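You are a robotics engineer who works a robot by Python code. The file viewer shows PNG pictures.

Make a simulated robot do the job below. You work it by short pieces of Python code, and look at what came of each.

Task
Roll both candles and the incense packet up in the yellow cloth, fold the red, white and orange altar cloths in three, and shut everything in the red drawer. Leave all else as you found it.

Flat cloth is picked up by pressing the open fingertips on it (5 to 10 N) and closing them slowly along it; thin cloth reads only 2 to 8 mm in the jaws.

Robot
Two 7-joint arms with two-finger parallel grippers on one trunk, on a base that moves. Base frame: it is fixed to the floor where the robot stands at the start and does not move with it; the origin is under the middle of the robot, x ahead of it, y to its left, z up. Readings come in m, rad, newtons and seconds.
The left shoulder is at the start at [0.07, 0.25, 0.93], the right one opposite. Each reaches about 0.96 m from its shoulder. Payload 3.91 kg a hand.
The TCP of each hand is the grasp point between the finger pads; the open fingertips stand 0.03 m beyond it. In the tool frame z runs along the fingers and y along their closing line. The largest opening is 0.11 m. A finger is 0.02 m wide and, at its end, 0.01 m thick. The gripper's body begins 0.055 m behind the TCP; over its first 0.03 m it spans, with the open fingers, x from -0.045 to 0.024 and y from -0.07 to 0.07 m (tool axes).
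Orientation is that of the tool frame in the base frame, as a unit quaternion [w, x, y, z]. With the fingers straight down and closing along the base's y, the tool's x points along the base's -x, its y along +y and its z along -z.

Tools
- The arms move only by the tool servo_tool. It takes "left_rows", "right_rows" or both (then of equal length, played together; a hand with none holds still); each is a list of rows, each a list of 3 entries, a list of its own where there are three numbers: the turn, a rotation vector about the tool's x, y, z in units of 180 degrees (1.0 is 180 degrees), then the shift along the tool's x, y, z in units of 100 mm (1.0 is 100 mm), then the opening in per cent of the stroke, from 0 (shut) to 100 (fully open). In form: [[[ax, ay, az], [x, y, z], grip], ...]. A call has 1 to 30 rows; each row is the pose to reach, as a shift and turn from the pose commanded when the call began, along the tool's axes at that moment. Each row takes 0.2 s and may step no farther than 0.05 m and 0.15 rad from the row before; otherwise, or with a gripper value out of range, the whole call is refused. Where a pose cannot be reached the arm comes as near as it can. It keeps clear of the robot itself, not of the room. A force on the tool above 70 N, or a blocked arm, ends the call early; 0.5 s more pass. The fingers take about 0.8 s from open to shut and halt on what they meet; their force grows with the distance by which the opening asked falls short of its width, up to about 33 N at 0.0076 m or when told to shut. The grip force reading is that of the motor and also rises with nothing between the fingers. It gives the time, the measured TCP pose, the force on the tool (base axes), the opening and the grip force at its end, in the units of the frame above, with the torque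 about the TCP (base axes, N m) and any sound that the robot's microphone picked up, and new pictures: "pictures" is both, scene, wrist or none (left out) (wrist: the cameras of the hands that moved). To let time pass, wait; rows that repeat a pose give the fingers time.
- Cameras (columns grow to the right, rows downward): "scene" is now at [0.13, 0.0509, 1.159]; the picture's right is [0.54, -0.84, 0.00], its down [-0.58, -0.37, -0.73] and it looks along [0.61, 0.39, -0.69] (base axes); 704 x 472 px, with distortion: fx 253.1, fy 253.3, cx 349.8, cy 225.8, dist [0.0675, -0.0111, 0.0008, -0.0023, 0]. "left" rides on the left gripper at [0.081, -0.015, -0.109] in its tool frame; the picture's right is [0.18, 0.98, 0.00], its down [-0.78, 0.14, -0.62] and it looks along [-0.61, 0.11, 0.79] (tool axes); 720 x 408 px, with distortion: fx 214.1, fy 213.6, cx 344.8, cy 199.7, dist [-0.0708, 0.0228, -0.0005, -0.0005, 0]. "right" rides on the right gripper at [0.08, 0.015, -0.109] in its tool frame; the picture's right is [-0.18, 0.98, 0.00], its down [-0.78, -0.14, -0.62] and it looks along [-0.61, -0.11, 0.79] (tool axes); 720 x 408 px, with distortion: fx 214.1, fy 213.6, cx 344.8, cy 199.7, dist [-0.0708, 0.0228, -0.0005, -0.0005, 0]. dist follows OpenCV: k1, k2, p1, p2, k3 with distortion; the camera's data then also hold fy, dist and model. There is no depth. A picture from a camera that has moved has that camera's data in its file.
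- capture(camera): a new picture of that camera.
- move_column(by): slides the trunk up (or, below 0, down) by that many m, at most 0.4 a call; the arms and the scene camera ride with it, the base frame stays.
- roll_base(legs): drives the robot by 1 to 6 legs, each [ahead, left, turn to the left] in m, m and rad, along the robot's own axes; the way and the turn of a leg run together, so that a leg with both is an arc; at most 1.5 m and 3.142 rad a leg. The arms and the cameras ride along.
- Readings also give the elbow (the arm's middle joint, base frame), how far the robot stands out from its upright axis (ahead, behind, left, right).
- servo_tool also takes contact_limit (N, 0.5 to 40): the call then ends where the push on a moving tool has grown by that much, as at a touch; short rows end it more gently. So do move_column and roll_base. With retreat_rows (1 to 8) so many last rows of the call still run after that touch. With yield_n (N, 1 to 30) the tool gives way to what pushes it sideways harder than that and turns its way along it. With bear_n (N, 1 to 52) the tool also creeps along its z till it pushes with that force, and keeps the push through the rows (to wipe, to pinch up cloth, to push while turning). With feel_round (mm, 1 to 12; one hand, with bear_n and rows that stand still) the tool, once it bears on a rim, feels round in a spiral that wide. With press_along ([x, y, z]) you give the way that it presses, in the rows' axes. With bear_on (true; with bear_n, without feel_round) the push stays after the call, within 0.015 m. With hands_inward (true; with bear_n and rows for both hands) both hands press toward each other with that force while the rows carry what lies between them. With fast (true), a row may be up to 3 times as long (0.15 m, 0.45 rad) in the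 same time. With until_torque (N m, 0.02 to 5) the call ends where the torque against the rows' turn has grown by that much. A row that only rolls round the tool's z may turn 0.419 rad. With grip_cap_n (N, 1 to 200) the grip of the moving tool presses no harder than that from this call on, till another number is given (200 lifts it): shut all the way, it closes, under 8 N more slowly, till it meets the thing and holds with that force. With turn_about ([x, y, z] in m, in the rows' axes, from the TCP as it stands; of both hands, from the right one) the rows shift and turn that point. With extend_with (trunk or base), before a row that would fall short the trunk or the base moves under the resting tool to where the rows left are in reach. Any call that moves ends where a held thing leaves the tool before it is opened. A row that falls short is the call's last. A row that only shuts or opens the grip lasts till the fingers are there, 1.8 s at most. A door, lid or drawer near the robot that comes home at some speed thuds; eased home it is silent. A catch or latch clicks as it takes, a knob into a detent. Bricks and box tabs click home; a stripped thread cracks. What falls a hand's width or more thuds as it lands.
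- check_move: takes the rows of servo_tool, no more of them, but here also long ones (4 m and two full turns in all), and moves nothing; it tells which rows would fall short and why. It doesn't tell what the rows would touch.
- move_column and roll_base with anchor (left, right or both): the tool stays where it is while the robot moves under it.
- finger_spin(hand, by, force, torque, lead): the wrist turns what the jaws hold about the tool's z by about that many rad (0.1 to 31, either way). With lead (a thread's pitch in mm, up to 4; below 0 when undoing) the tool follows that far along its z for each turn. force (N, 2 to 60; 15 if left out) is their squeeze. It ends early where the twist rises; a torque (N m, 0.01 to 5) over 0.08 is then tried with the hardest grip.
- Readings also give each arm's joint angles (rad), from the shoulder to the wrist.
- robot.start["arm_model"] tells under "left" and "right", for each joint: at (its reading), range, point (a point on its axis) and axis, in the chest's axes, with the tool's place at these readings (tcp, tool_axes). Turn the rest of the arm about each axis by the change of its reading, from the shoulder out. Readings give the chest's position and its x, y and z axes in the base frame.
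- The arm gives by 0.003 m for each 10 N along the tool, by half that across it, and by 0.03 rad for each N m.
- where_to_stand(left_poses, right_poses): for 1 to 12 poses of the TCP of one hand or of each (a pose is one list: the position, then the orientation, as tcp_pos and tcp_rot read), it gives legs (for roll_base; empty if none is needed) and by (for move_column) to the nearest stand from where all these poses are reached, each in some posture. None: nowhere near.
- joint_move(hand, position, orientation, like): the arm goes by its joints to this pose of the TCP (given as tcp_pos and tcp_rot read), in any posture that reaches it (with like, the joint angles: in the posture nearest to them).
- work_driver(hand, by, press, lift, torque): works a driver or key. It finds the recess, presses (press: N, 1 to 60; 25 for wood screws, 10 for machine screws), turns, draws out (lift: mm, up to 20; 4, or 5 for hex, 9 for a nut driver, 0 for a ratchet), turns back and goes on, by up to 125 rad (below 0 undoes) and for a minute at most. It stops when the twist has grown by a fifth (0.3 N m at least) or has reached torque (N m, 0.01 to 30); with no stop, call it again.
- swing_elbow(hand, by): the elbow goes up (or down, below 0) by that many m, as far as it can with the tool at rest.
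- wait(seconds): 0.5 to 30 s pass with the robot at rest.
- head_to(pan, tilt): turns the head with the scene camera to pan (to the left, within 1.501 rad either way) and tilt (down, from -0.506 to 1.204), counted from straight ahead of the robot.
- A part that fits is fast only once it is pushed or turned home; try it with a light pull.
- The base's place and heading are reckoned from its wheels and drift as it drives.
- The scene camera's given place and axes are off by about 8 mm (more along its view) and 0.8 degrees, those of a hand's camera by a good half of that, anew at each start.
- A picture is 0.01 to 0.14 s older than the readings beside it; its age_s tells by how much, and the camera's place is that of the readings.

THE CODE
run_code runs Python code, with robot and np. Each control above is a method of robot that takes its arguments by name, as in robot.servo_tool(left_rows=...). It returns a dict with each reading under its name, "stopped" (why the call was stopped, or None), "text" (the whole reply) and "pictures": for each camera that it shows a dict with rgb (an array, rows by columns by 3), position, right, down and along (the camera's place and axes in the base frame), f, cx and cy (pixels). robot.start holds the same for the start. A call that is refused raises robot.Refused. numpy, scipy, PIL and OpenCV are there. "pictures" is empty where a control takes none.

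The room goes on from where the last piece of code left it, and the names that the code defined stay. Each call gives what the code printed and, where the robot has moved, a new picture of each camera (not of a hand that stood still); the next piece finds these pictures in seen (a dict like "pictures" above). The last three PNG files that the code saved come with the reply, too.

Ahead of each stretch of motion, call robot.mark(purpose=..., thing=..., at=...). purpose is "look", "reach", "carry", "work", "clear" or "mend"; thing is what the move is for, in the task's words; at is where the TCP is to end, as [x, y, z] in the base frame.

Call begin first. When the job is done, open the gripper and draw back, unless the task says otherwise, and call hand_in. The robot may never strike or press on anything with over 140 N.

Request:
begin()

```text
The code runs in /workdir/runs/start0.
t: 0.0
left_tcp_pos: [0.4093, 0.5455, 0.8859]
left_tcp_rot: [0.003, -0.002, 1.0, -0.001]
left_force: [0.0, 0.0, 0.0]
left_ft_torque: [0.0, 0.0, 0.0]
left_grip_width: 0.1099
left_finger_force: 0.1
left_joint angles: [0.408, 1.815, -0.183, 1.939, 1.864, -1.696, 0.319]
left_elbow: [0.0508, 0.639, 1.0241]
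right_tcp_pos: [0.539, 0.0629, 0.8414]
right_tcp_rot: [-0.001, -0.004, 1.0, 0.001]
right_force: [0.0, 0.0, 0.0]
right_ft_torque: [0.0, 0.0, 0.0]
right_grip_width: 0.1099
right_finger_force: 0.1
right_joint angles: [1.639, 0.164, -1.386, 1.585, -1.501, 1.763, -1.714]
right_elbow: [0.4669, -0.296, 0.9608]
trunk travel left (down, up): [-0.365, 0.575]
robot x, y, heading: [0.0002, -0.0002, -0.003]
stands out: [0.59, 0.29, 0.72, 0.36]
chest position: [0.0029, 0.0019, 0.9299]
chest axes: [[1.0, 0.0, -0.0032], [0.0, 1.0, -0.002], [0.0032, 0.002, 1.0]]
head pan, tilt: [0.567, 0.752]
at 0 s; pictures: scene, right, left
```

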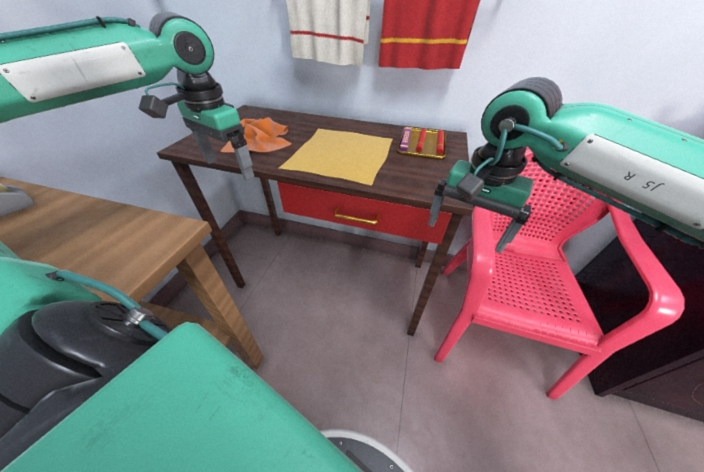

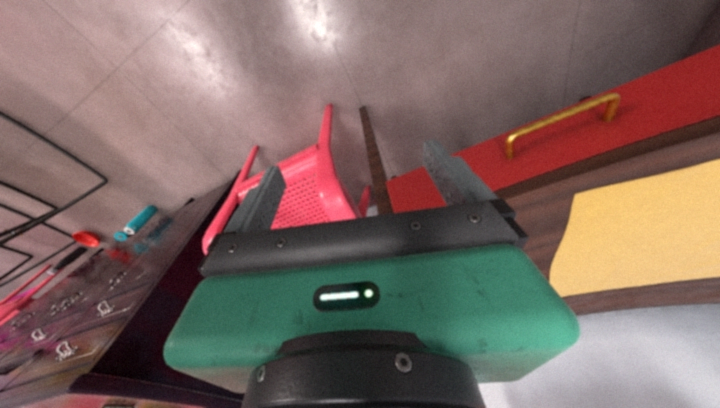

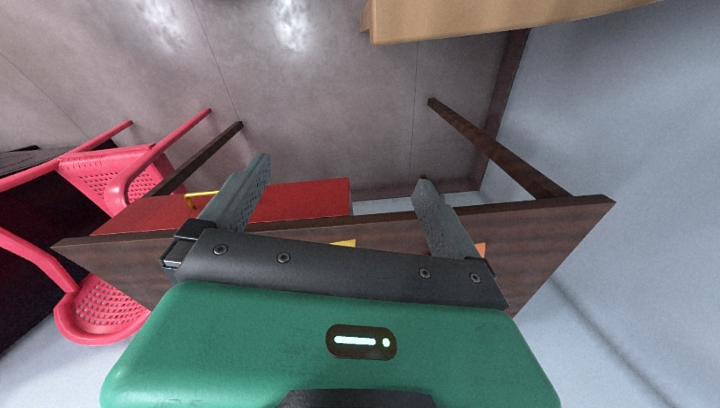

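```python
import numpy as np, cv2, json
from PIL import Image
print(robot.start.keys())
for k,v in robot.start.items():
    if k!='pictures': print(k, v)
for k,p in robot.start['pictures'].items():
    print(k,{a:b for a,b in p.items() if a!='rgb'})
im=robot.start['pictures']['scene']['rgb']
Image.fromarray(im[0:260,140:520]).resize((1520,1040),Image.LANCZOS).save('a.png')
```

```text
dict_keys(['stopped', 'text', 't', 'left_tcp_pos', 'left_tcp_rot', 'left_force', 'left_ft_torque', 'left_grip_width', 'left_finger_force', 'left_joint angles', 'left_elbow', 'right_tcp_pos', 'right_tcp_rot', 'right_force', 'right_ft_torque', 'right_grip_width', 'right_finger_force', 'right_joint angles', 'right_elbow', 'trunk travel left (down, up)', 'robot x, y, heading', 'stands out', 'chest position', 'chest axes', 'head pan, tilt', 'pictures', 'arm_model'])
stopped None
text t: 0.0
left_tcp_pos: [0.4093, 0.5455, 0.8859]
left_tcp_rot: [0.003, -0.002, 1.0, -0.001]
left_force: [0.0, 0.0, 0.0]
left_ft_torque: [0.0, 0.0, 0.0]
left_grip_width: 0.1099
left_finger_force: 0.1
left_joint angles: [0.408, 1.815, -0.183, 1.939, 1.864, -1.696, 0.319]
left_elbow: [0.0508, 0.639, 1.0241]
right_tcp_pos: [0.539, 0.0629, 0.8414]
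right_tcp_rot: [-0.001, -0.004, 1.0, 0.001]
right_force: [0.0, 0.0, 0.0]
right_ft_torque: [0.0, 0.0, 0.0]
right_grip_width: 0.1099
right_finger_force: 0.1
right_joint angles: [1.639, 0.164, -1.386, 1.585, -1.501, 1.763, -1.714]
right_elbow: [0.4669, -0.296, 0.9608]
trunk travel left (down, up): [-0.365, 0.575]
robot x, y, heading: [0.0002, -0.0002, -0.003]
stands out: [0.59, 0.29, 0.72, 0.36]
chest position: [0.0029, 0.0019, 0.9299]
chest axes: [[1.0, 0.0, -0.0032], [0.0, 1.0, -0.002], [0.0032, 0.002, 1.0]]
head pan, tilt: [0.567, 0.752]
t 0.0
left_tcp_pos [0.4093, 0.5455, 0.8859]
left_tcp_rot [0.003, -0.002, 1.0, -0.001]
left_force [0.0, 0.0, 0.0]
left_ft_torque [0.0, 0.0, 0.0]
left_grip_width 0.1099
left_finger_force 0.1
left_joint angles [0.408, 1.815, -0.183, 1.939, 1.864, -1.696, 0.319]
left_elbow [0.0508, 0.639, 1.0241]
right_tcp_pos [0.539, 0.0629, 0.8414]
right_tcp_rot [-0.001, -0.004, 1.0, 0.001]
right_force [0.0, 0.0, 0.0]
right_ft_torque [0.0, 0.0, 0.0]
right_grip_width 0.1099
right_finger_force 0.1
right_joint angles [1.639, 0.164, -1.386, 1.585, -1.501, 1.763, -1.714]
right_elbow [0.4669, -0.296, 0.9608]
trunk travel left (down, up) [-0.365, 0.575]
robot x, y, heading [0.0002, -0.0002, -0.003]
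stands out [0.59, 0.29, 0.72, 0.36]
chest position [0.0029, 0.0019, 0.9299]
chest axes [[1.0, 0.0, -0.0032], [0.0, 1.0, -0.002], [0.0032, 0.002, 1.0]]
head pan, tilt [0.567, 0.752]
arm_model {'left': {'at': [0.40893, 1.81514, -0.18361, 1.93854, 1.86349, -1.69629, 0.31887], 'range': [[-1.15192, 2.96706], [-0.40143, 2.56563], [-2.56563, 2.56563], [0.03491, 2.51327], [-2.86234, 2.86234], [-2.00713, 2.00713], [-3.00197, 3.00197]], 'point': [[0.067, 0.1725, 0.0009], [0.067, 0.2481, 0.001], [0.0554, 0.3645, 0.0279], [0.0477, 0.6369, 0.0951], [0.1644, 0.6189, 0.1171], [0.4013, 0.5414, 0.1512], [0.402, 0.5416, 0.0962]], 'axis': [[0.0, -1.0, -0.002], [0.9163, -0.0008, 0.4006], [0.0969, -0.9698, -0.2237], [0.2149, 0.2398, -0.9467], [-0.9417, 0.3078, -0.1358], [-0.3099, -0.9508, -0.0064], [-0.0123, -0.0027, 0.9999]], 'slides': [False, False, False, False, False, False, False], 'tcp': [0.4036, 0.542, -0.0388], 'tool_axes': [[-0.9999, -0.0038, -0.0123], [-0.0038, 1.0, 0.0026], [0.0123, 0.0027, -0.9999]]}, 'right': {'at': [1.63852, 0.16424, -1.38597, 1.58476, -1.50081, 1.76191, -1.71444], 'range': [[-1.15192, 2.96706], [-0.40143, 2.56563], [-2.56563, 2.56563], [0.03491, 2.51327], [-2.86234, 2.86234], [-2.00713, 2.00713], [-3.00197, 3.00197]], 'point': [[0.067, -0.1763, 0.0002], [0.067, -0.2519, 0.0], [0.1851, -0.2715, 0.0084], [0.4636, -0.2979, 0.0318], [0.4991, -0.1859, 0.0564], [0.5327, 0.0585, 0.1056], [0.533, 0.0588, 0.0506]], 'axis': [[0.0, -1.0, -0.002], [0.0708, 0.002, -0.9975], [0.9841, -0.1636, 0.0695], [-0.0996, -0.1833, 0.978], [0.1335, 0.9715, 0.1956], [-0.9906, 0.1369, -0.0037], [0.0045, 0.0052, -1.0]], 'slides': [False, False, False, False, False, False, False], 'tcp': [0.5336, 0.0595, -0.0844], 'tool_axes': [[-1.0, -0.0063, -0.0045], [-0.0063, 1.0, 0.0052], [0.0045, 0.0052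, -1.0]]}}
scene {'position': array([0.13  , 0.0509, 1.159 ]), 'right': array([ 0.5371, -0.8435,  0.    ]), 'down': array([-0.5791, -0.3688, -0.7271]), 'along': array([ 0.6133,  0.3906, -0.6866]), 'f': 253.1, 'cx': 349.8, 'cy': 225.8, 'fy': 253.3, 'dist': array([ 0.0675, -0.0111,  0.0008, -0.0023,  0.    ]), 'model': 'radial', 'age_s': 0.031}
right {'position': array([0.4581, 0.0762, 0.9505]), 'right': array([0.1733, 0.9849, 0.0011]), 'down': array([ 0.7778, -0.1376,  0.6132]), 'along': array([ 0.604 , -0.1054, -0.79  ]), 'f': 214.1, 'cx': 344.8, 'cy': 199.7, 'fy': 213.6, 'dist': array([-0.0708,  0.0228, -0.0005, -0.0005,  0.    ]), 'model': 'radial', 'age_s': 0.047}
left {'position': array([0.3281, 0.5308, 0.9943]), 'right': array([-0.1807,  0.9835, -0.0017]), 'down': array([0.7721, 0.1429, 0.6193]), 'along': array([ 0.6093,  0.1106, -0.7852]), 'f': 214.1, 'cx': 344.8, 'cy': 199.7, 'fy': 213.6, 'dist': array([-0.0708,  0.0228, -0.0005, -0.0005,  0.    ]), 'model': 'radial', 'age_s': 0.039}
at 0 s; pictures: a.png
```

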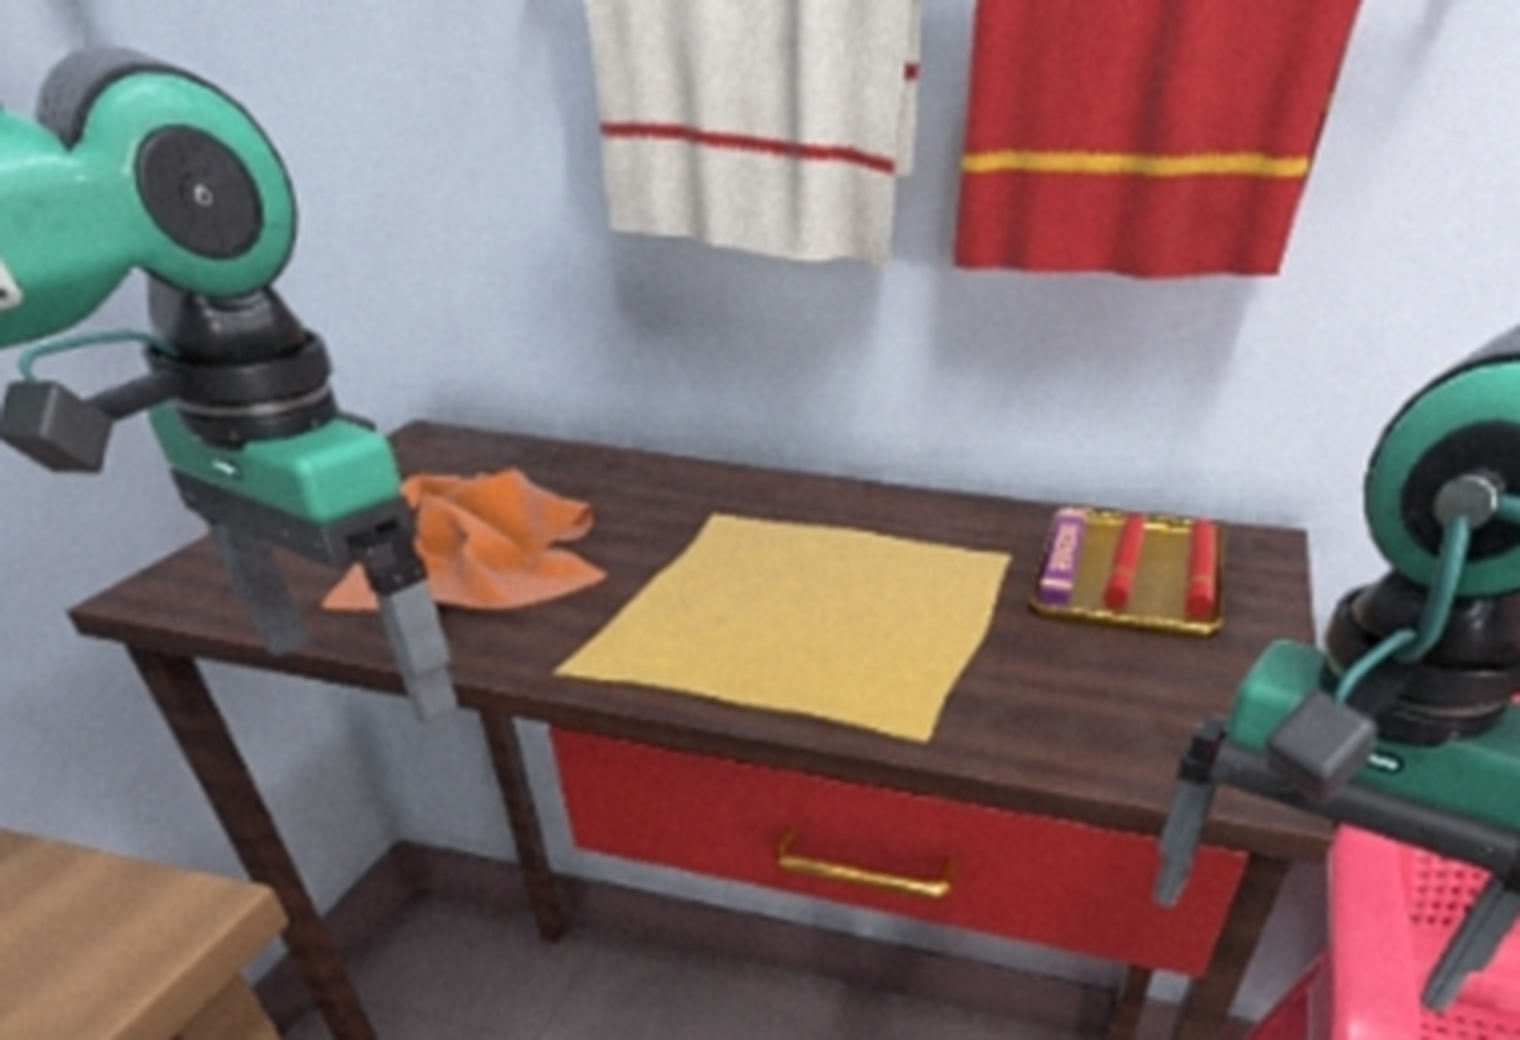

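```python
from scipy.spatial.transform import Rotation as Rot
def K(p): return np.array([[p['f'],0,p['cx']],[0,p.get('fy',p['f']),p['cy']],[0,0,1]])
def ray(p,u,v):
    n=cv2.undistortPointsIter(np.array([[[u,v]]],float),K(p),np.array(p['dist'],float),None,None,(cv2.TERM_CRITERIA_COUNT|cv2.TERM_CRITERIA_EPS,100,1e-9))[0,0]
    d=n[0]*np.array(p['right'])+n[1]*np.array(p['down'])+np.array(p['along'])
    return np.array(p['position'],float),d/np.linalg.norm(d)
def onz(p,u,v,z):
    o,d=ray(p,u,v); return o+d*(z-o[2])/d[2]
def onplane(p,u,v,p0,n):
    o,d=ray(p,u,v); n=np.array(n); return o+d*((np.array(p0)-o)@n)/(d@n)
def tri(*obs):
    A=np.zeros((3,3));b=np.zeros(3);rs=[]
    for p,u,v in obs:
        o,d=ray(p,u,v);M=np.eye(3)-np.outer(d,d);A+=M;b+=M@o;rs.append((o,M))
    x=np.linalg.solve(A,b)
    return x,[round(float(np.linalg.norm(M@(x-o))),4) for o,M in rs]
def proj(p,X):
    X=np.atleast_2d(np.array(X,float))-np.array(p['position'])
    c=np.stack([X@np.array(p['right']),X@np.array(p['down']),X@np.array(p['along'])],1)
    uv,_=cv2.projectPoints(c,np.zeros(3),np.zeros(3),K(p),np.array(p['dist'],float))
    return uv[:,0]
def crop(p,x0,y0,x1,y1,s,name,grid=20):
    from PIL import ImageDraw
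    im=Image.fromarray(p['rgb'][y0:y1,x0:x1]).resize(((x1-x0)*s,(y1-y0)*s),Image.BICUBIC)
    d=ImageDraw.Draw(im)
    for x in range((x0//grid+1)*grid,x1,grid):
        X=(x-x0+.5)*s; d.line([X,0,X,8],fill=(0,255,255)); d.text((X+2,8),str(x),fill=(0,255,255))
        for y in range((y0//grid+1)*grid,y1,grid):
            Y=(y-y0+.5)*s; d.ellipse([X-1,Y-1,X+1,Y+1],fill=(0,255,255))
    for y in range((y0//grid+1)*grid,y1,grid):
        Y=(y-y0+.5)*s; d.line([0,Y,8,Y],fill=(0,255,255)); d.text((10,Y-5),str(y),fill=(0,255,255))
    im.save(name)
np.set_printoptions(precision=4,suppress=True,linewidth=150)
P0=robot.start['pictures'];S,L,R=P0['scene'],P0['left'],P0['right']
print('FL corner',tri((S,157.5,152.5),(L,614,201)))
print('FL leg',tri((S,241,287),(L,431,101)))
print('FR leg',tri((S,411,335),(L,241,123),(R,363,107)))
print('handle L',tri((S,336,214),(R,616,97)))
print('handle R',tri((S,376,221.5),(R,510,138),(L,187,197)))
print('yellow FR',tri((S,372.5,185),(R,575,193)))
print('yellow FL',tri((S,279,167.5),(L,355,240)))
print('drawer BL',tri((S,284,211.5),(L,349,178)))
print('drawer BR',tri((S,440,243),(R,388,180)))
print('brown table corner',tri((S,210,223),(L,373,44)))
```

```text
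FL corner (array([0.4314, 0.9232, 0.7782]), [0.0, 0.0])
FL leg (array([ 0.4814,  0.9589, -0.0282]), [0.0075, 0.0075])
FR leg (array([ 0.7224,  0.1024, -0.0145]), [0.0147, 0.0186, 0.0155])
handle L (array([0.5599, 0.37  , 0.6989]), [0.0007, 0.0007])
handle R (array([0.6094, 0.2769, 0.6813]), [0.0067, 0.0098, 0.0085])
yellow FR (array([0.6274, 0.2975, 0.779 ]), [0.0038, 0.0038])
yellow FL (array([0.5896, 0.5956, 0.7592]), [0.0009, 0.0009])
drawer BL (array([0.5613, 0.5828, 0.614 ]), [0.0027, 0.0027])
drawer BR (array([0.6508, 0.1046, 0.6603]), [0.0082, 0.0082])
brown table corner (array([0.3276, 0.5575, 0.7543]), [0.0011, 0.0011])
at 0 s; pictures: none, as the robot has not moved
```

```python
def c0(x,y): return (140+(x+.5)/4-.5,(y+.5)/4-.5)
for z in (0.76,0.775):
  print('z',z)
  for n,(x,y) in dict(FL=(70,612),BL=(420,421),BR=(1306,530),Fmid=(1150,795),FR=(1335,828),yFL=(556,671),yFR=(930,741),yBR=(1011,555),yBL=(712,514),trayFL=(1032,611),trayFR=(1220,633),trayBR=(1222,522),orL=(322,606),orR=(606,575)).items():
    print(n,onz(S,*c0(x,y),z))
print(onz(L,614,201,.77),onz(L,53,245,.77))
crop(L,0,100,720,408,2,'a.png',40)
crop(S,0,150,420,472,3,'b.png',40)
```

```text
z 0.76
FL [0.4447 0.965  0.76  ]
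BL [0.8939 1.0875 0.76  ]
BR [1.1371 0.1863 0.76  ]
Fmid [0.6804 0.1649 0.76  ]
FR [0.7081 0.058  0.76  ]
yFL [0.5871 0.595  0.76  ]
yFR [0.6585 0.3143 0.76  ]
yBR [0.9519 0.3936 0.76  ]
yBL [0.8781 0.6724 0.76  ]
trayFL [0.8668 0.3338 0.76  ]
trayFR [0.9108 0.1928 0.76  ]
trayBR [1.1163 0.2566 0.76  ]
orL [0.5582 0.8196 0.76  ]
orR [0.7269 0.6704 0.76  ]
z 0.775
FL [0.4329 0.9306 0.775 ]
BL [0.8652 1.0486 0.775 ]
BR [1.0993 0.1812 0.775 ]
Fmid [0.6597 0.1606 0.775 ]
FR [0.6863 0.0577 0.775 ]
yFL [0.57   0.5745 0.775 ]
yFR [0.6386 0.3044 0.775 ]
yBR [0.921  0.3807 0.775 ]
yBL [0.85  0.649 0.775]
trayFL [0.8391 0.3231 0.775 ]
trayFR [0.8815 0.1875 0.775 ]
trayBR [1.0792 0.2489 0.775 ]
orL [0.5421 0.7907 0.775 ]
orR [0.7044 0.6472 0.775 ]
[0.4354 0.938  0.77  ] [0.6903 0.0911 0.77  ]
at 0 s; pictures: a.png, b.png
```

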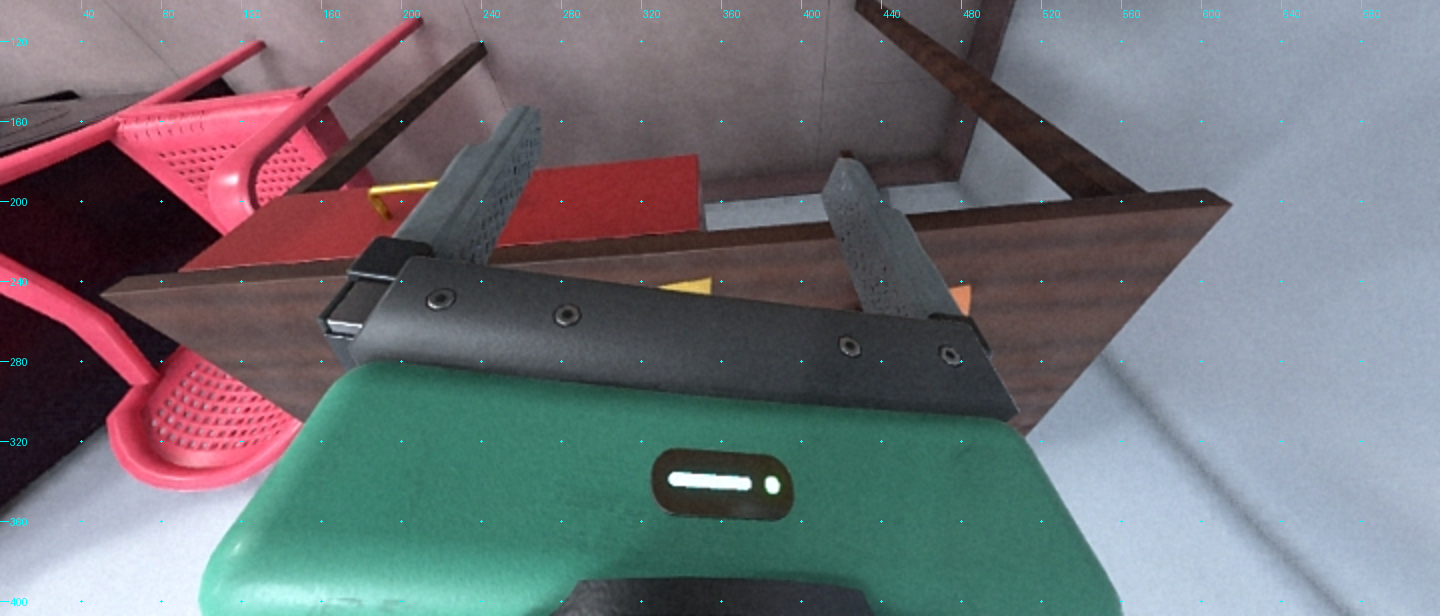

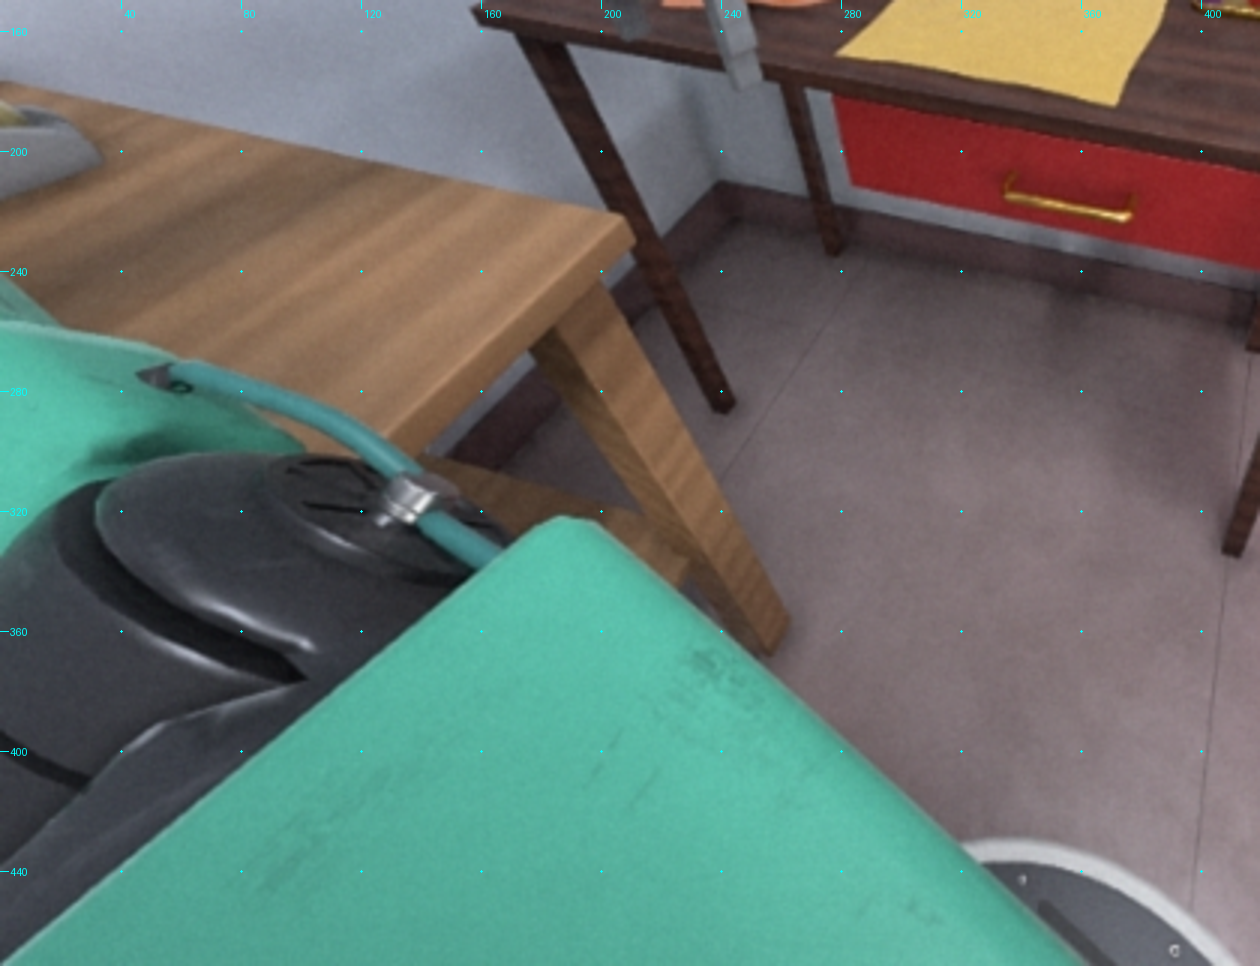

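```python
robot.mark(purpose="look",thing="red and white altar cloths",at=[0.539,0.063,0.841])
r=robot.head_to(pan=0.45,tilt=0.2)
S1=r['pictures']['scene']
crop(S1,180,60,540,340,4,'a.png',20)
print({a:b for a,b in S1.items() if a!='rgb'})
```

```text
{'position': array([0.1471, 0.0474, 1.214 ]), 'right': array([ 0.4344, -0.9007,  0.0004]), 'down': array([-0.1814, -0.0879, -0.9795]), 'along': array([ 0.8823,  0.4254, -0.2016]), 'f': 253.1, 'cx': 349.8, 'cy': 225.8, 'fy': 253.3, 'dist': array([ 0.0675, -0.0111,  0.0008, -0.0023,  0.    ]), 'model': 'radial', 'age_s': 0.031}
at 1 s; pictures: scene, a.png
```

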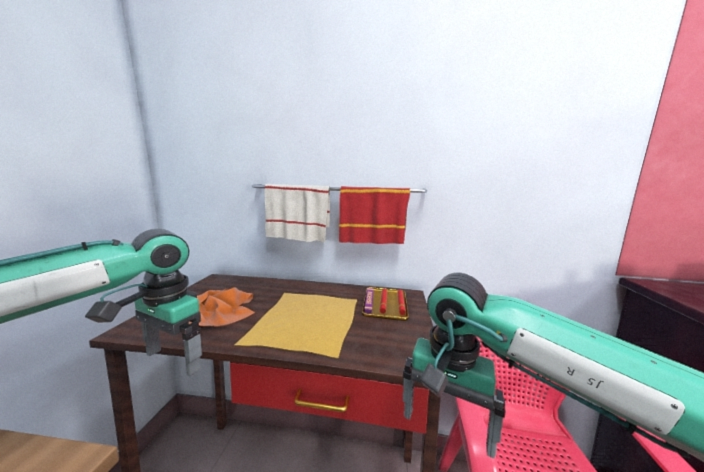

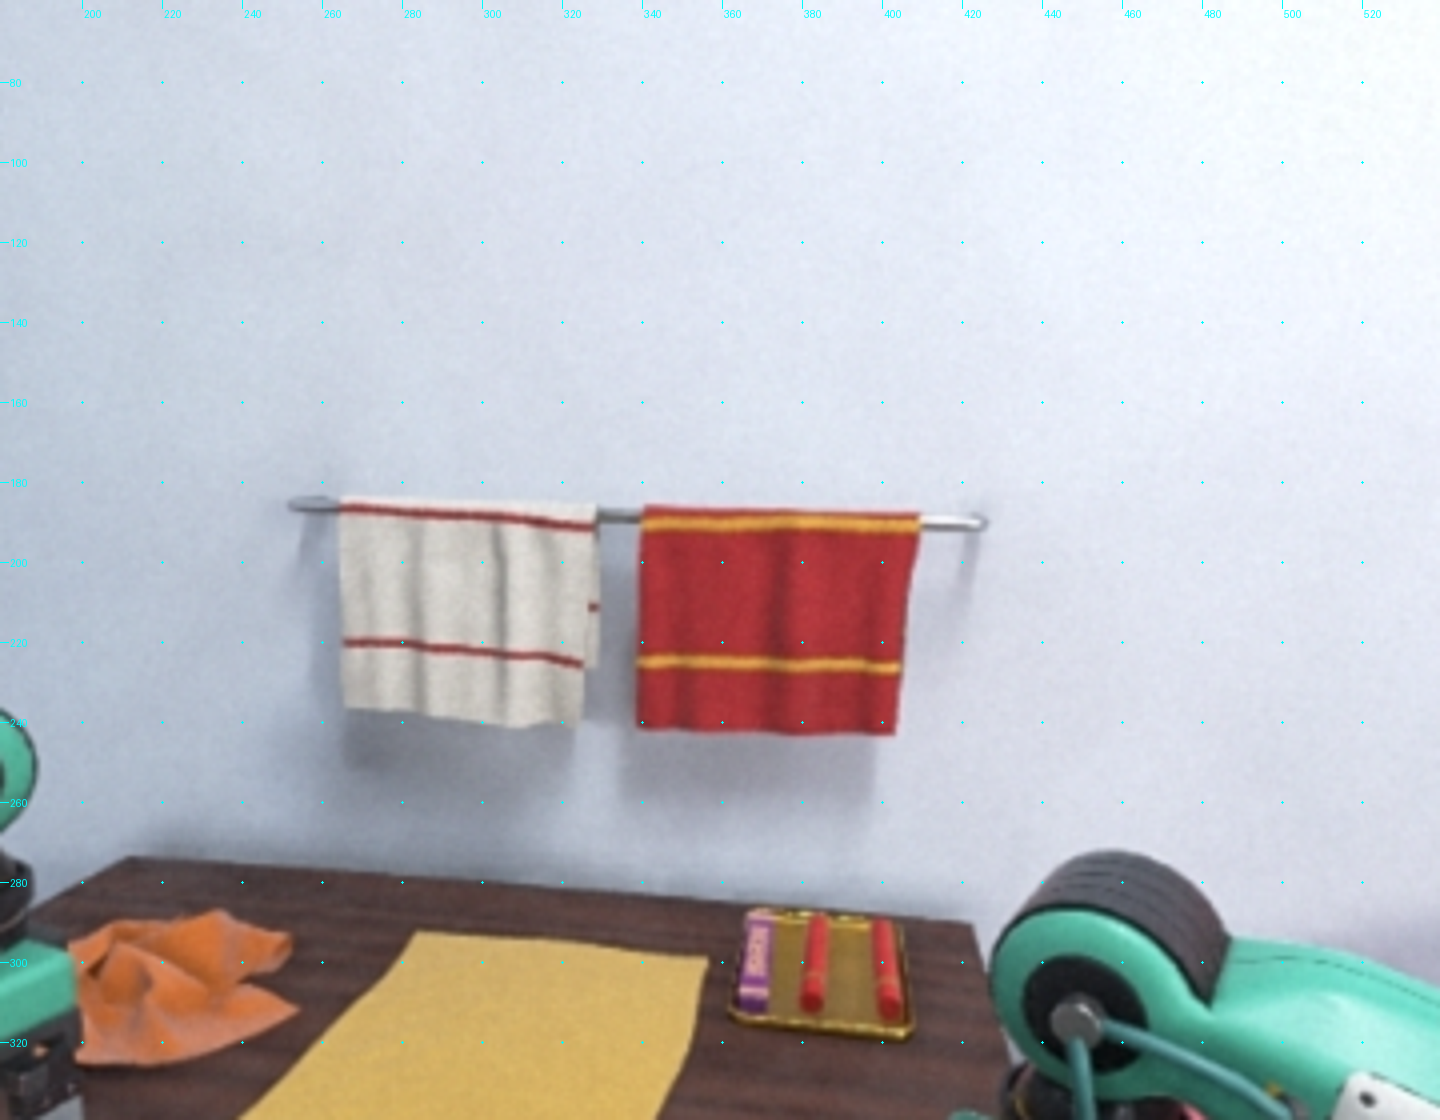

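```python
th=0.287
def setframe(t):
    global th,U,V,RD
    th=t;U=np.array([np.cos(t),np.sin(t),0]);V=np.array([-np.sin(t),np.cos(t),0]);RD=np.stack([U,V,[0,0,1]],1)
setframe(.287)
def D(x): return RD.T@np.array(x,float)
def B(d): return RD@np.array(d,float)
for n,(x,y) in dict(FL=(90,341),BL=(212,273.5),BR=(422.5,290.5),F2=(400,378),yFL=(234,345),yFR=(339,358),yBR=(356.5,299),yBL=(283.5,292.5),trayFL=(362,314),trayFR=(407.5,318.5),trayBR=(405,289.5),trayBL=(366,287)).items():
    print(n,D(onz(S1,x,y,.77)))
for n,(x,y) in dict(corner=(208,222),side=(130,296),far=(0,177)).items(): print(n,D(onz(S,x,y,.76)))
for n,(x,y) in dict(leg=(257,368),leg2=(263,357),dFL=(241,287),dFR=(411,335),dBL=(277,234),wallc=(240,222),wall=(390,255),chairFL=(439,361),chairFR=(555,398)).items(): print(n,D(onz(S,x,y,0)))
print('base rim',onz(S,330,430,.25),onz(S,410,470,.25),onz(S,330,430,.35),onz(S,410,470,.35))
for n,a,b in [('wBL',(292.5,57.5),(265.5,236.5)),('wBR',(361.5,66),(324.5,240.5)),('rBL',(378.6,66.5),(338.7,241.7)),('rBR',(459.6,68.3),(403,243))]:
    print(n,D(tri((S,*a),(S1,*b))[0]))
for n,(x,y) in dict(railL=(252,186),railR=(426,190),wTL=(264.5,183.5),wBL=(265.5,236.5),wBR=(324.5,240.5),wback=(328,226.5),rTL=(340,186),rTR=(409.5,188),rBL=(338.7,241.7),rBR=(403,243)).items():
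    print(n,D(onplane(S1,x,y,B([1.07,0,0]),U)))
```

```text
FL [0.6757 0.7871 0.77  ]
BL [1.136  0.7906 0.77  ]
BR [ 1.1053 -0.126   0.77  ]
F2 [ 0.6589 -0.0265  0.77  ]
yFL [0.7039 0.4011 0.77  ]
yFR [0.696  0.1188 0.77  ]
yBR [0.9946 0.1166 0.77  ]
yBL [1.0029 0.3976 0.77  ]
trayFL [0.8996 0.0856 0.77  ]
trayFR [ 0.8984 -0.0573  0.77  ]
trayBR [ 1.102  -0.0599  0.77  ]
trayBL [1.0981 0.0925 0.77  ]
corner [0.4681 0.4431 0.76  ]
side [0.2737 0.4414 0.76  ]
far [0.473 1.054 0.76 ]
leg [0.3969 0.4819 0.    ]
leg2 [0.44   0.4804 0.    ]
dFL [0.7133 0.7695 0.    ]
dFR [ 0.7034 -0.1149  0.    ]
dBL [1.1165 0.7782 0.    ]
wallc [1.1519 1.0662 0.    ]
wall [1.1423 0.0523 0.    ]
chairFL [ 0.6291 -0.2376  0.    ]
chairFR [ 0.6278 -0.6527  0.    ]
base rim [0.2203 0.1722 0.25  ] [ 0.268  -0.0429  0.25  ] [0.2104 0.1588 0.35  ] [ 0.2528 -0.0326  0.35  ]
wBL [1.003  0.4507 0.9848]
wBR [1.0221 0.2337 0.9732]
rBL [0.9736 0.1713 0.9848]
rBR [ 0.9572 -0.0432  0.9942]
railL [1.07   0.5316 1.1654]
railR [ 1.07   -0.1127  1.1581]
wTL [1.07   0.4807 1.1755]
wBL [1.07   0.4918 0.9685]
wBR [1.07   0.2523 0.9621]
wback [1.07   0.2375 1.0175]
rTL [1.07   0.1899 1.1697]
rTR [ 1.07   -0.0572  1.1646]
rBL [1.07   0.1966 0.9597]
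rBR [ 1.07   -0.0435  0.9656]
at 1 s; pictures: none, as the robot has not moved
```

```python
import datetime
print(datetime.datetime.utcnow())
st=dict(robot.start)
def upd(r):
    global st
    st.update({k:v for k,v in r.items() if k!='pictures'}); return r
def leg_to(uv,head):
    x,y,h=st['robot x, y, heading']; t=head-h
    d=B([uv[0],uv[1],0])[:2]-np.array([x,y]); c,s=np.cos(h),np.sin(h); d=np.array([c*d[0]+s*d[1],-s*d[0]+c*d[1]])
    if abs(t)>1e-4:
        M=np.array([[np.sin(t),-(1-np.cos(t))],[1-np.cos(t),np.sin(t)]])/t; d=np.linalg.solve(M,d)
    return [float(d[0]),float(d[1]),float(t)]
robot.mark(purpose="reach",thing="candles and yellow cloth on the desk",at=B([0.84,0.18,1.08]).tolist())
upd(robot.move_column(by=0.24))
lg=leg_to((0.31,0.12),th);print(lg)
r=upd(robot.roll_base(legs=[lg]));print(r['text'])
r=upd(robot.head_to(pan=0.15,tilt=0.8));S2=r['pictures']['scene']
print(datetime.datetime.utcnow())
```

```text
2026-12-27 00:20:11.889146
[0.2902540869288457, 0.1643349053851577, 0.29]
t: 7.6
left_tcp_pos: [0.4961, 0.8482, 1.1262]
left_tcp_rot: [0.003, -0.149, 0.989, 0.0]
left_force: [0.3, 0.2, -0.1]
left_ft_torque: [-0.03, 0.04, 0.0]
left_grip_width: 0.1099
left_finger_force: 0.0
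left_joint angles: [0.408, 1.817, -0.182, 1.939, 1.866, -1.698, 0.319]
left_elbow: [0.1261, 0.834, 1.264]
right_tcp_pos: [0.7599, 0.4241, 1.0818]
right_tcp_rot: [-0.001, -0.15, 0.989, 0.0]
right_force: [-0.1, -0.4, -0.2]
right_ft_torque: [0.04, -0.01, 0.0]
right_grip_width: 0.1099
right_finger_force: 0.0
right_joint angles: [1.639, 0.164, -1.386, 1.587, -1.499, 1.763, -1.712]
right_elbow: [0.795, 0.059, 1.2011]
trunk travel left (down, up): [-0.605, 0.335]
robot x, y, heading: [0.2652, 0.2074, 0.295]
stands out: [0.59, 0.29, 0.72, 0.36]
chest position: [0.265, 0.2108, 1.1693]
chest axes: [[0.9571, 0.2897, -0.0029], [-0.2897, 0.9571, -0.0019], [0.0022, 0.0026, 1.0]]
head pan, tilt: [0.449, 0.199]
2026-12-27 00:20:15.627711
at 9 s; pictures: scene, right, left
```

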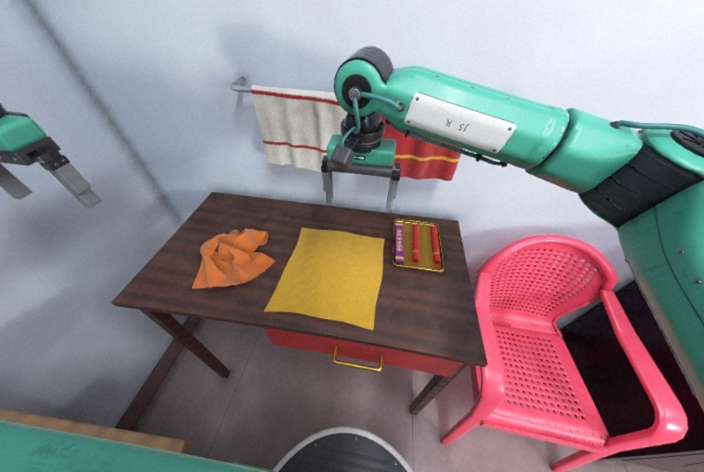

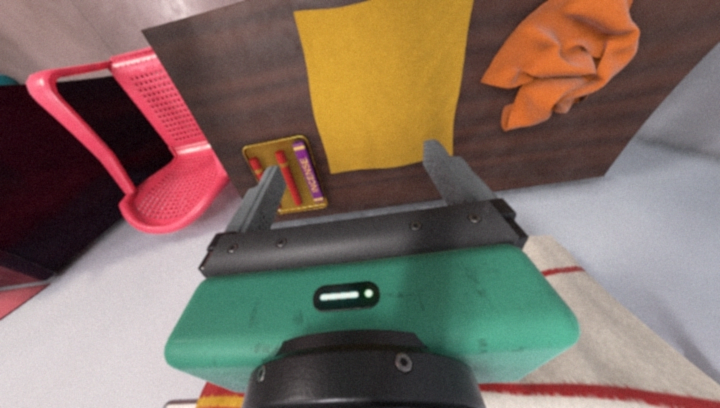

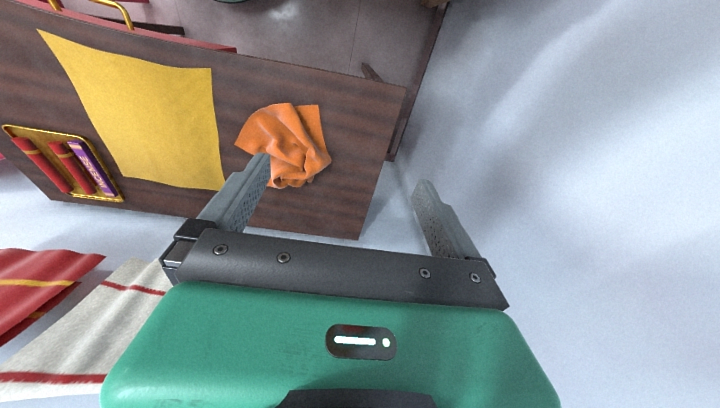

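```python
def avg(cam,n=6):
    ps=[robot.capture(camera=cam) for i in range(n)]
    ps=[p['pictures'][cam] if 'pictures' in p else p for p in ps]
    q=dict(ps[-1]);q['rgb']=np.mean([p['rgb'].astype(float) for p in ps],0).round().astype(np.uint8);return q
S2,L2,R2=avg('scene'),avg('left'),avg('right')
crop(S2,250,180,500,380,6,'a.png',10)
crop(R2,220,0,500,230,5,'b.png',10)
crop(L2,0,0,280,220,5,'c.png',10)
```

```text
at 9 s; pictures: a.png, b.png, c.png
```

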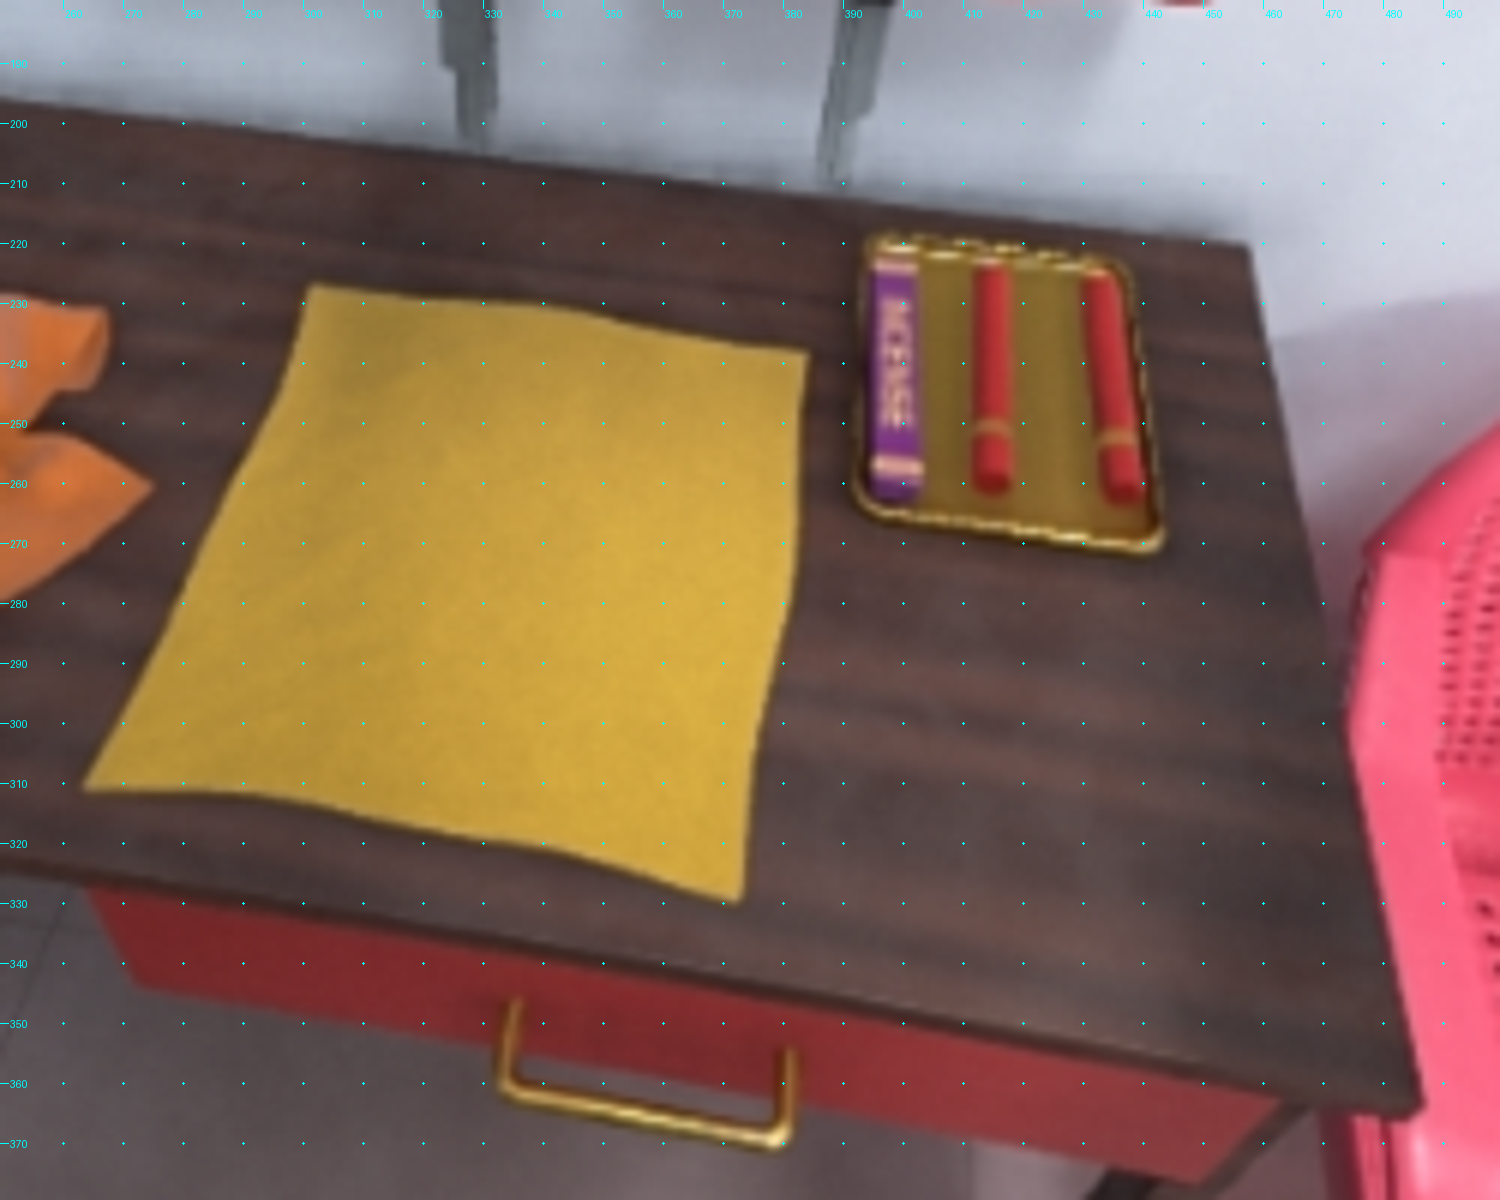

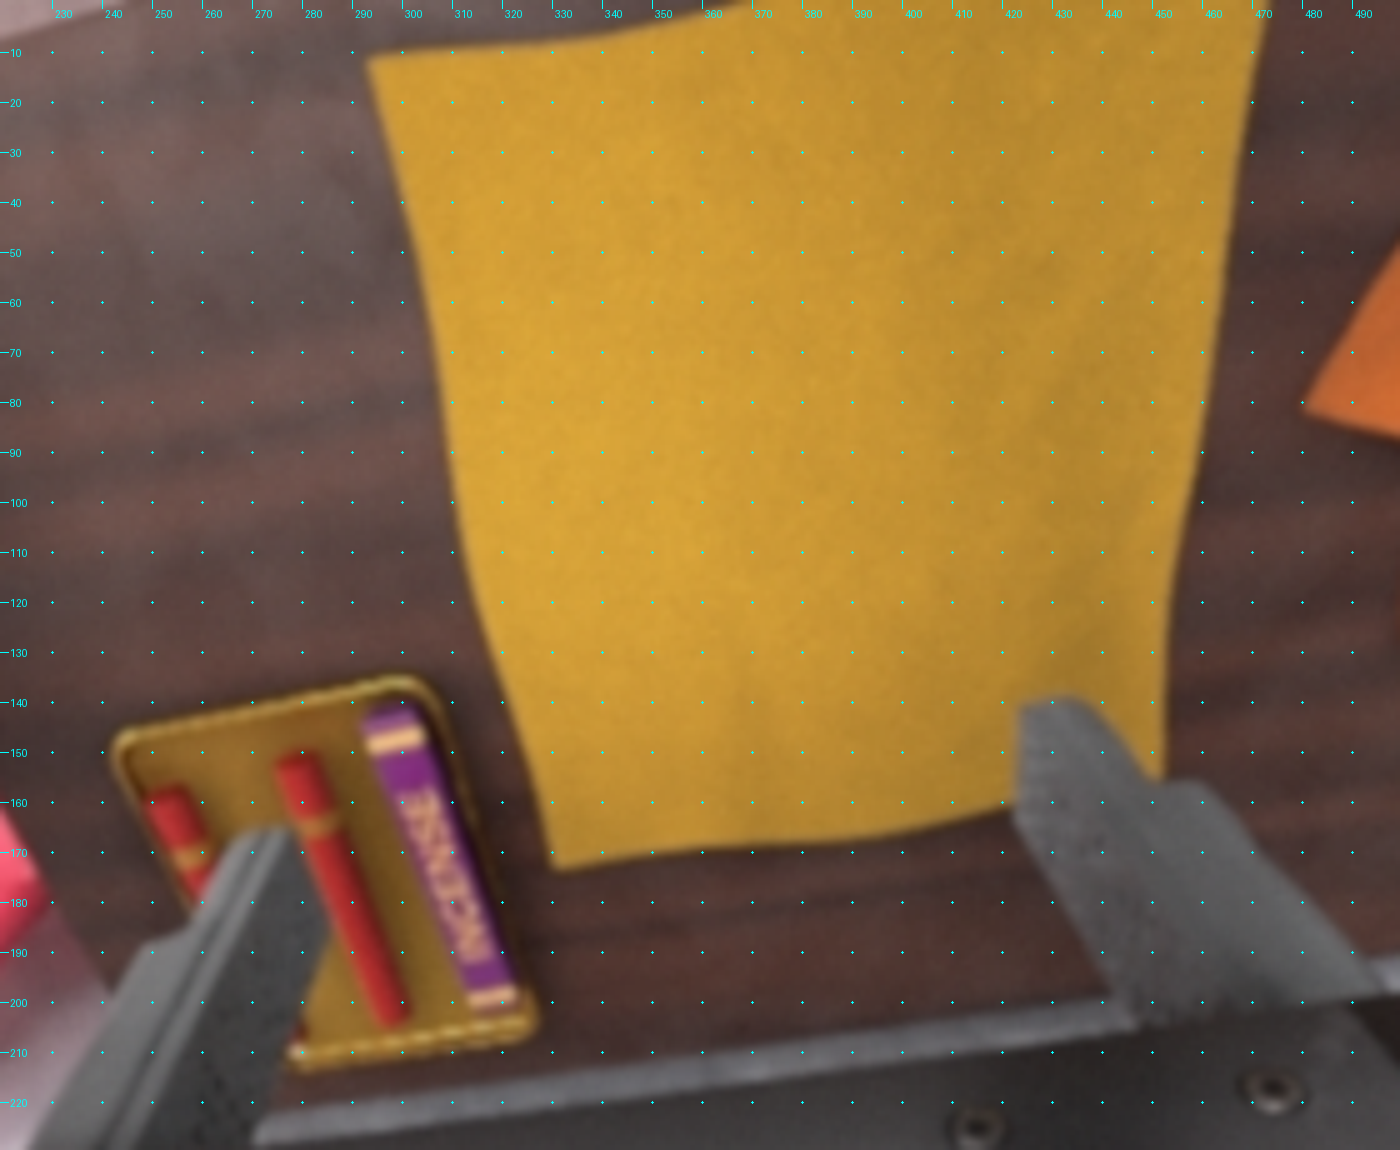

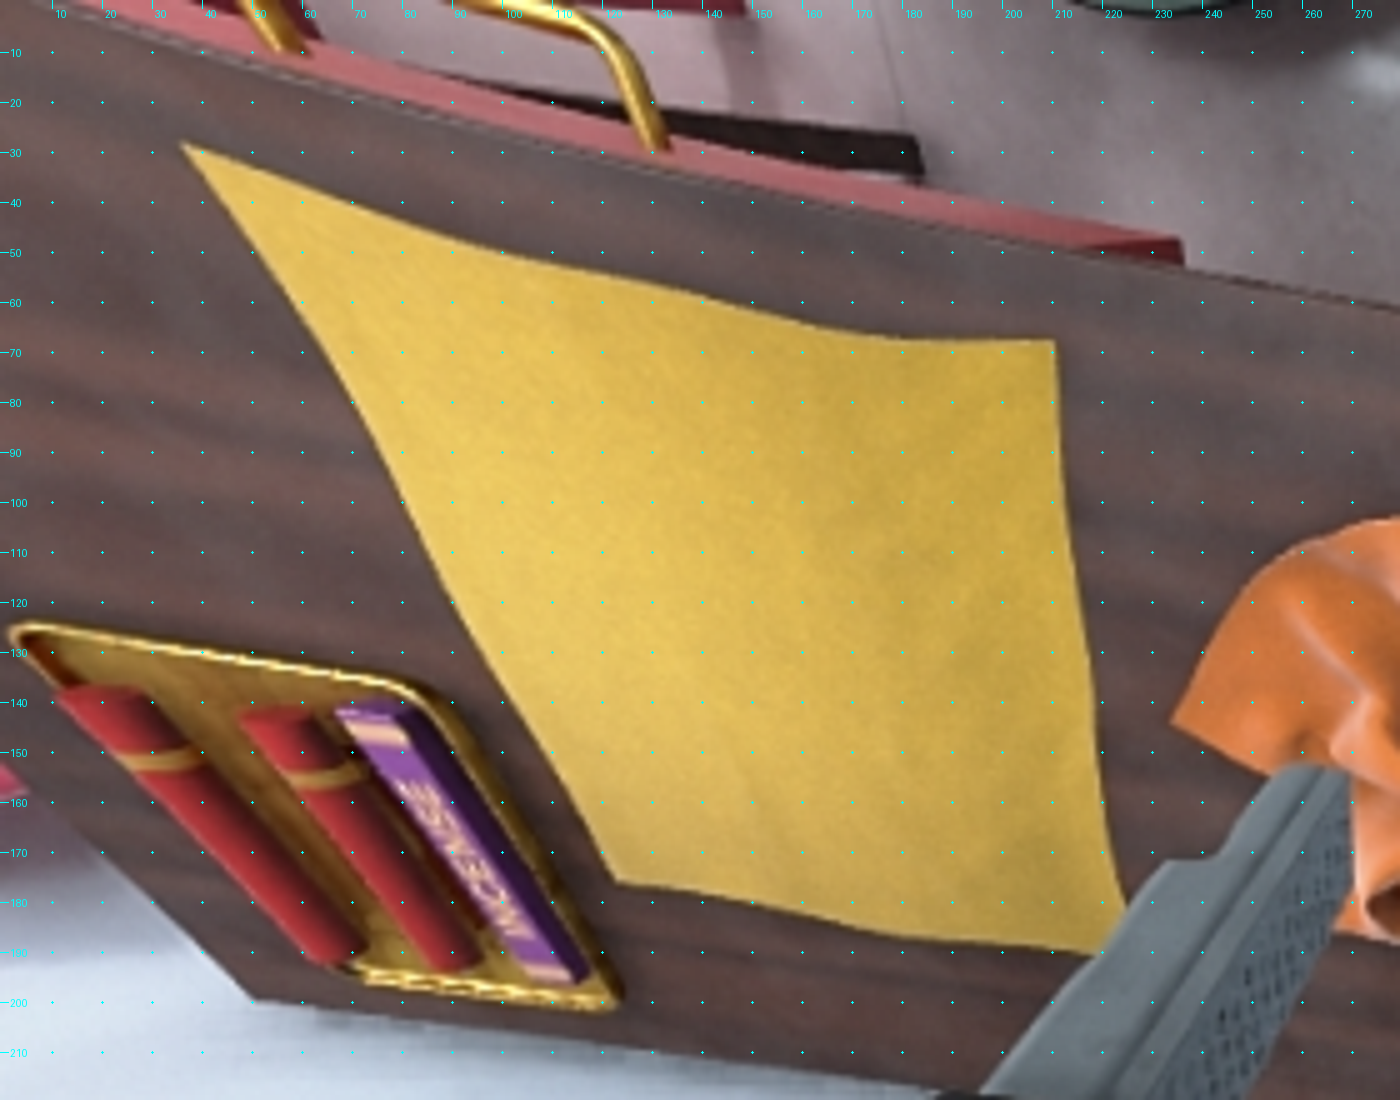

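```python
crop(S2,100,70,350,320,5,'a.png',10)
crop(R2,440,0,720,230,5,'b.png',10)
crop(L2,200,40,440,250,5,'c.png',10)
```

```text
at 9 s; pictures: a.png, b.png, c.png
```

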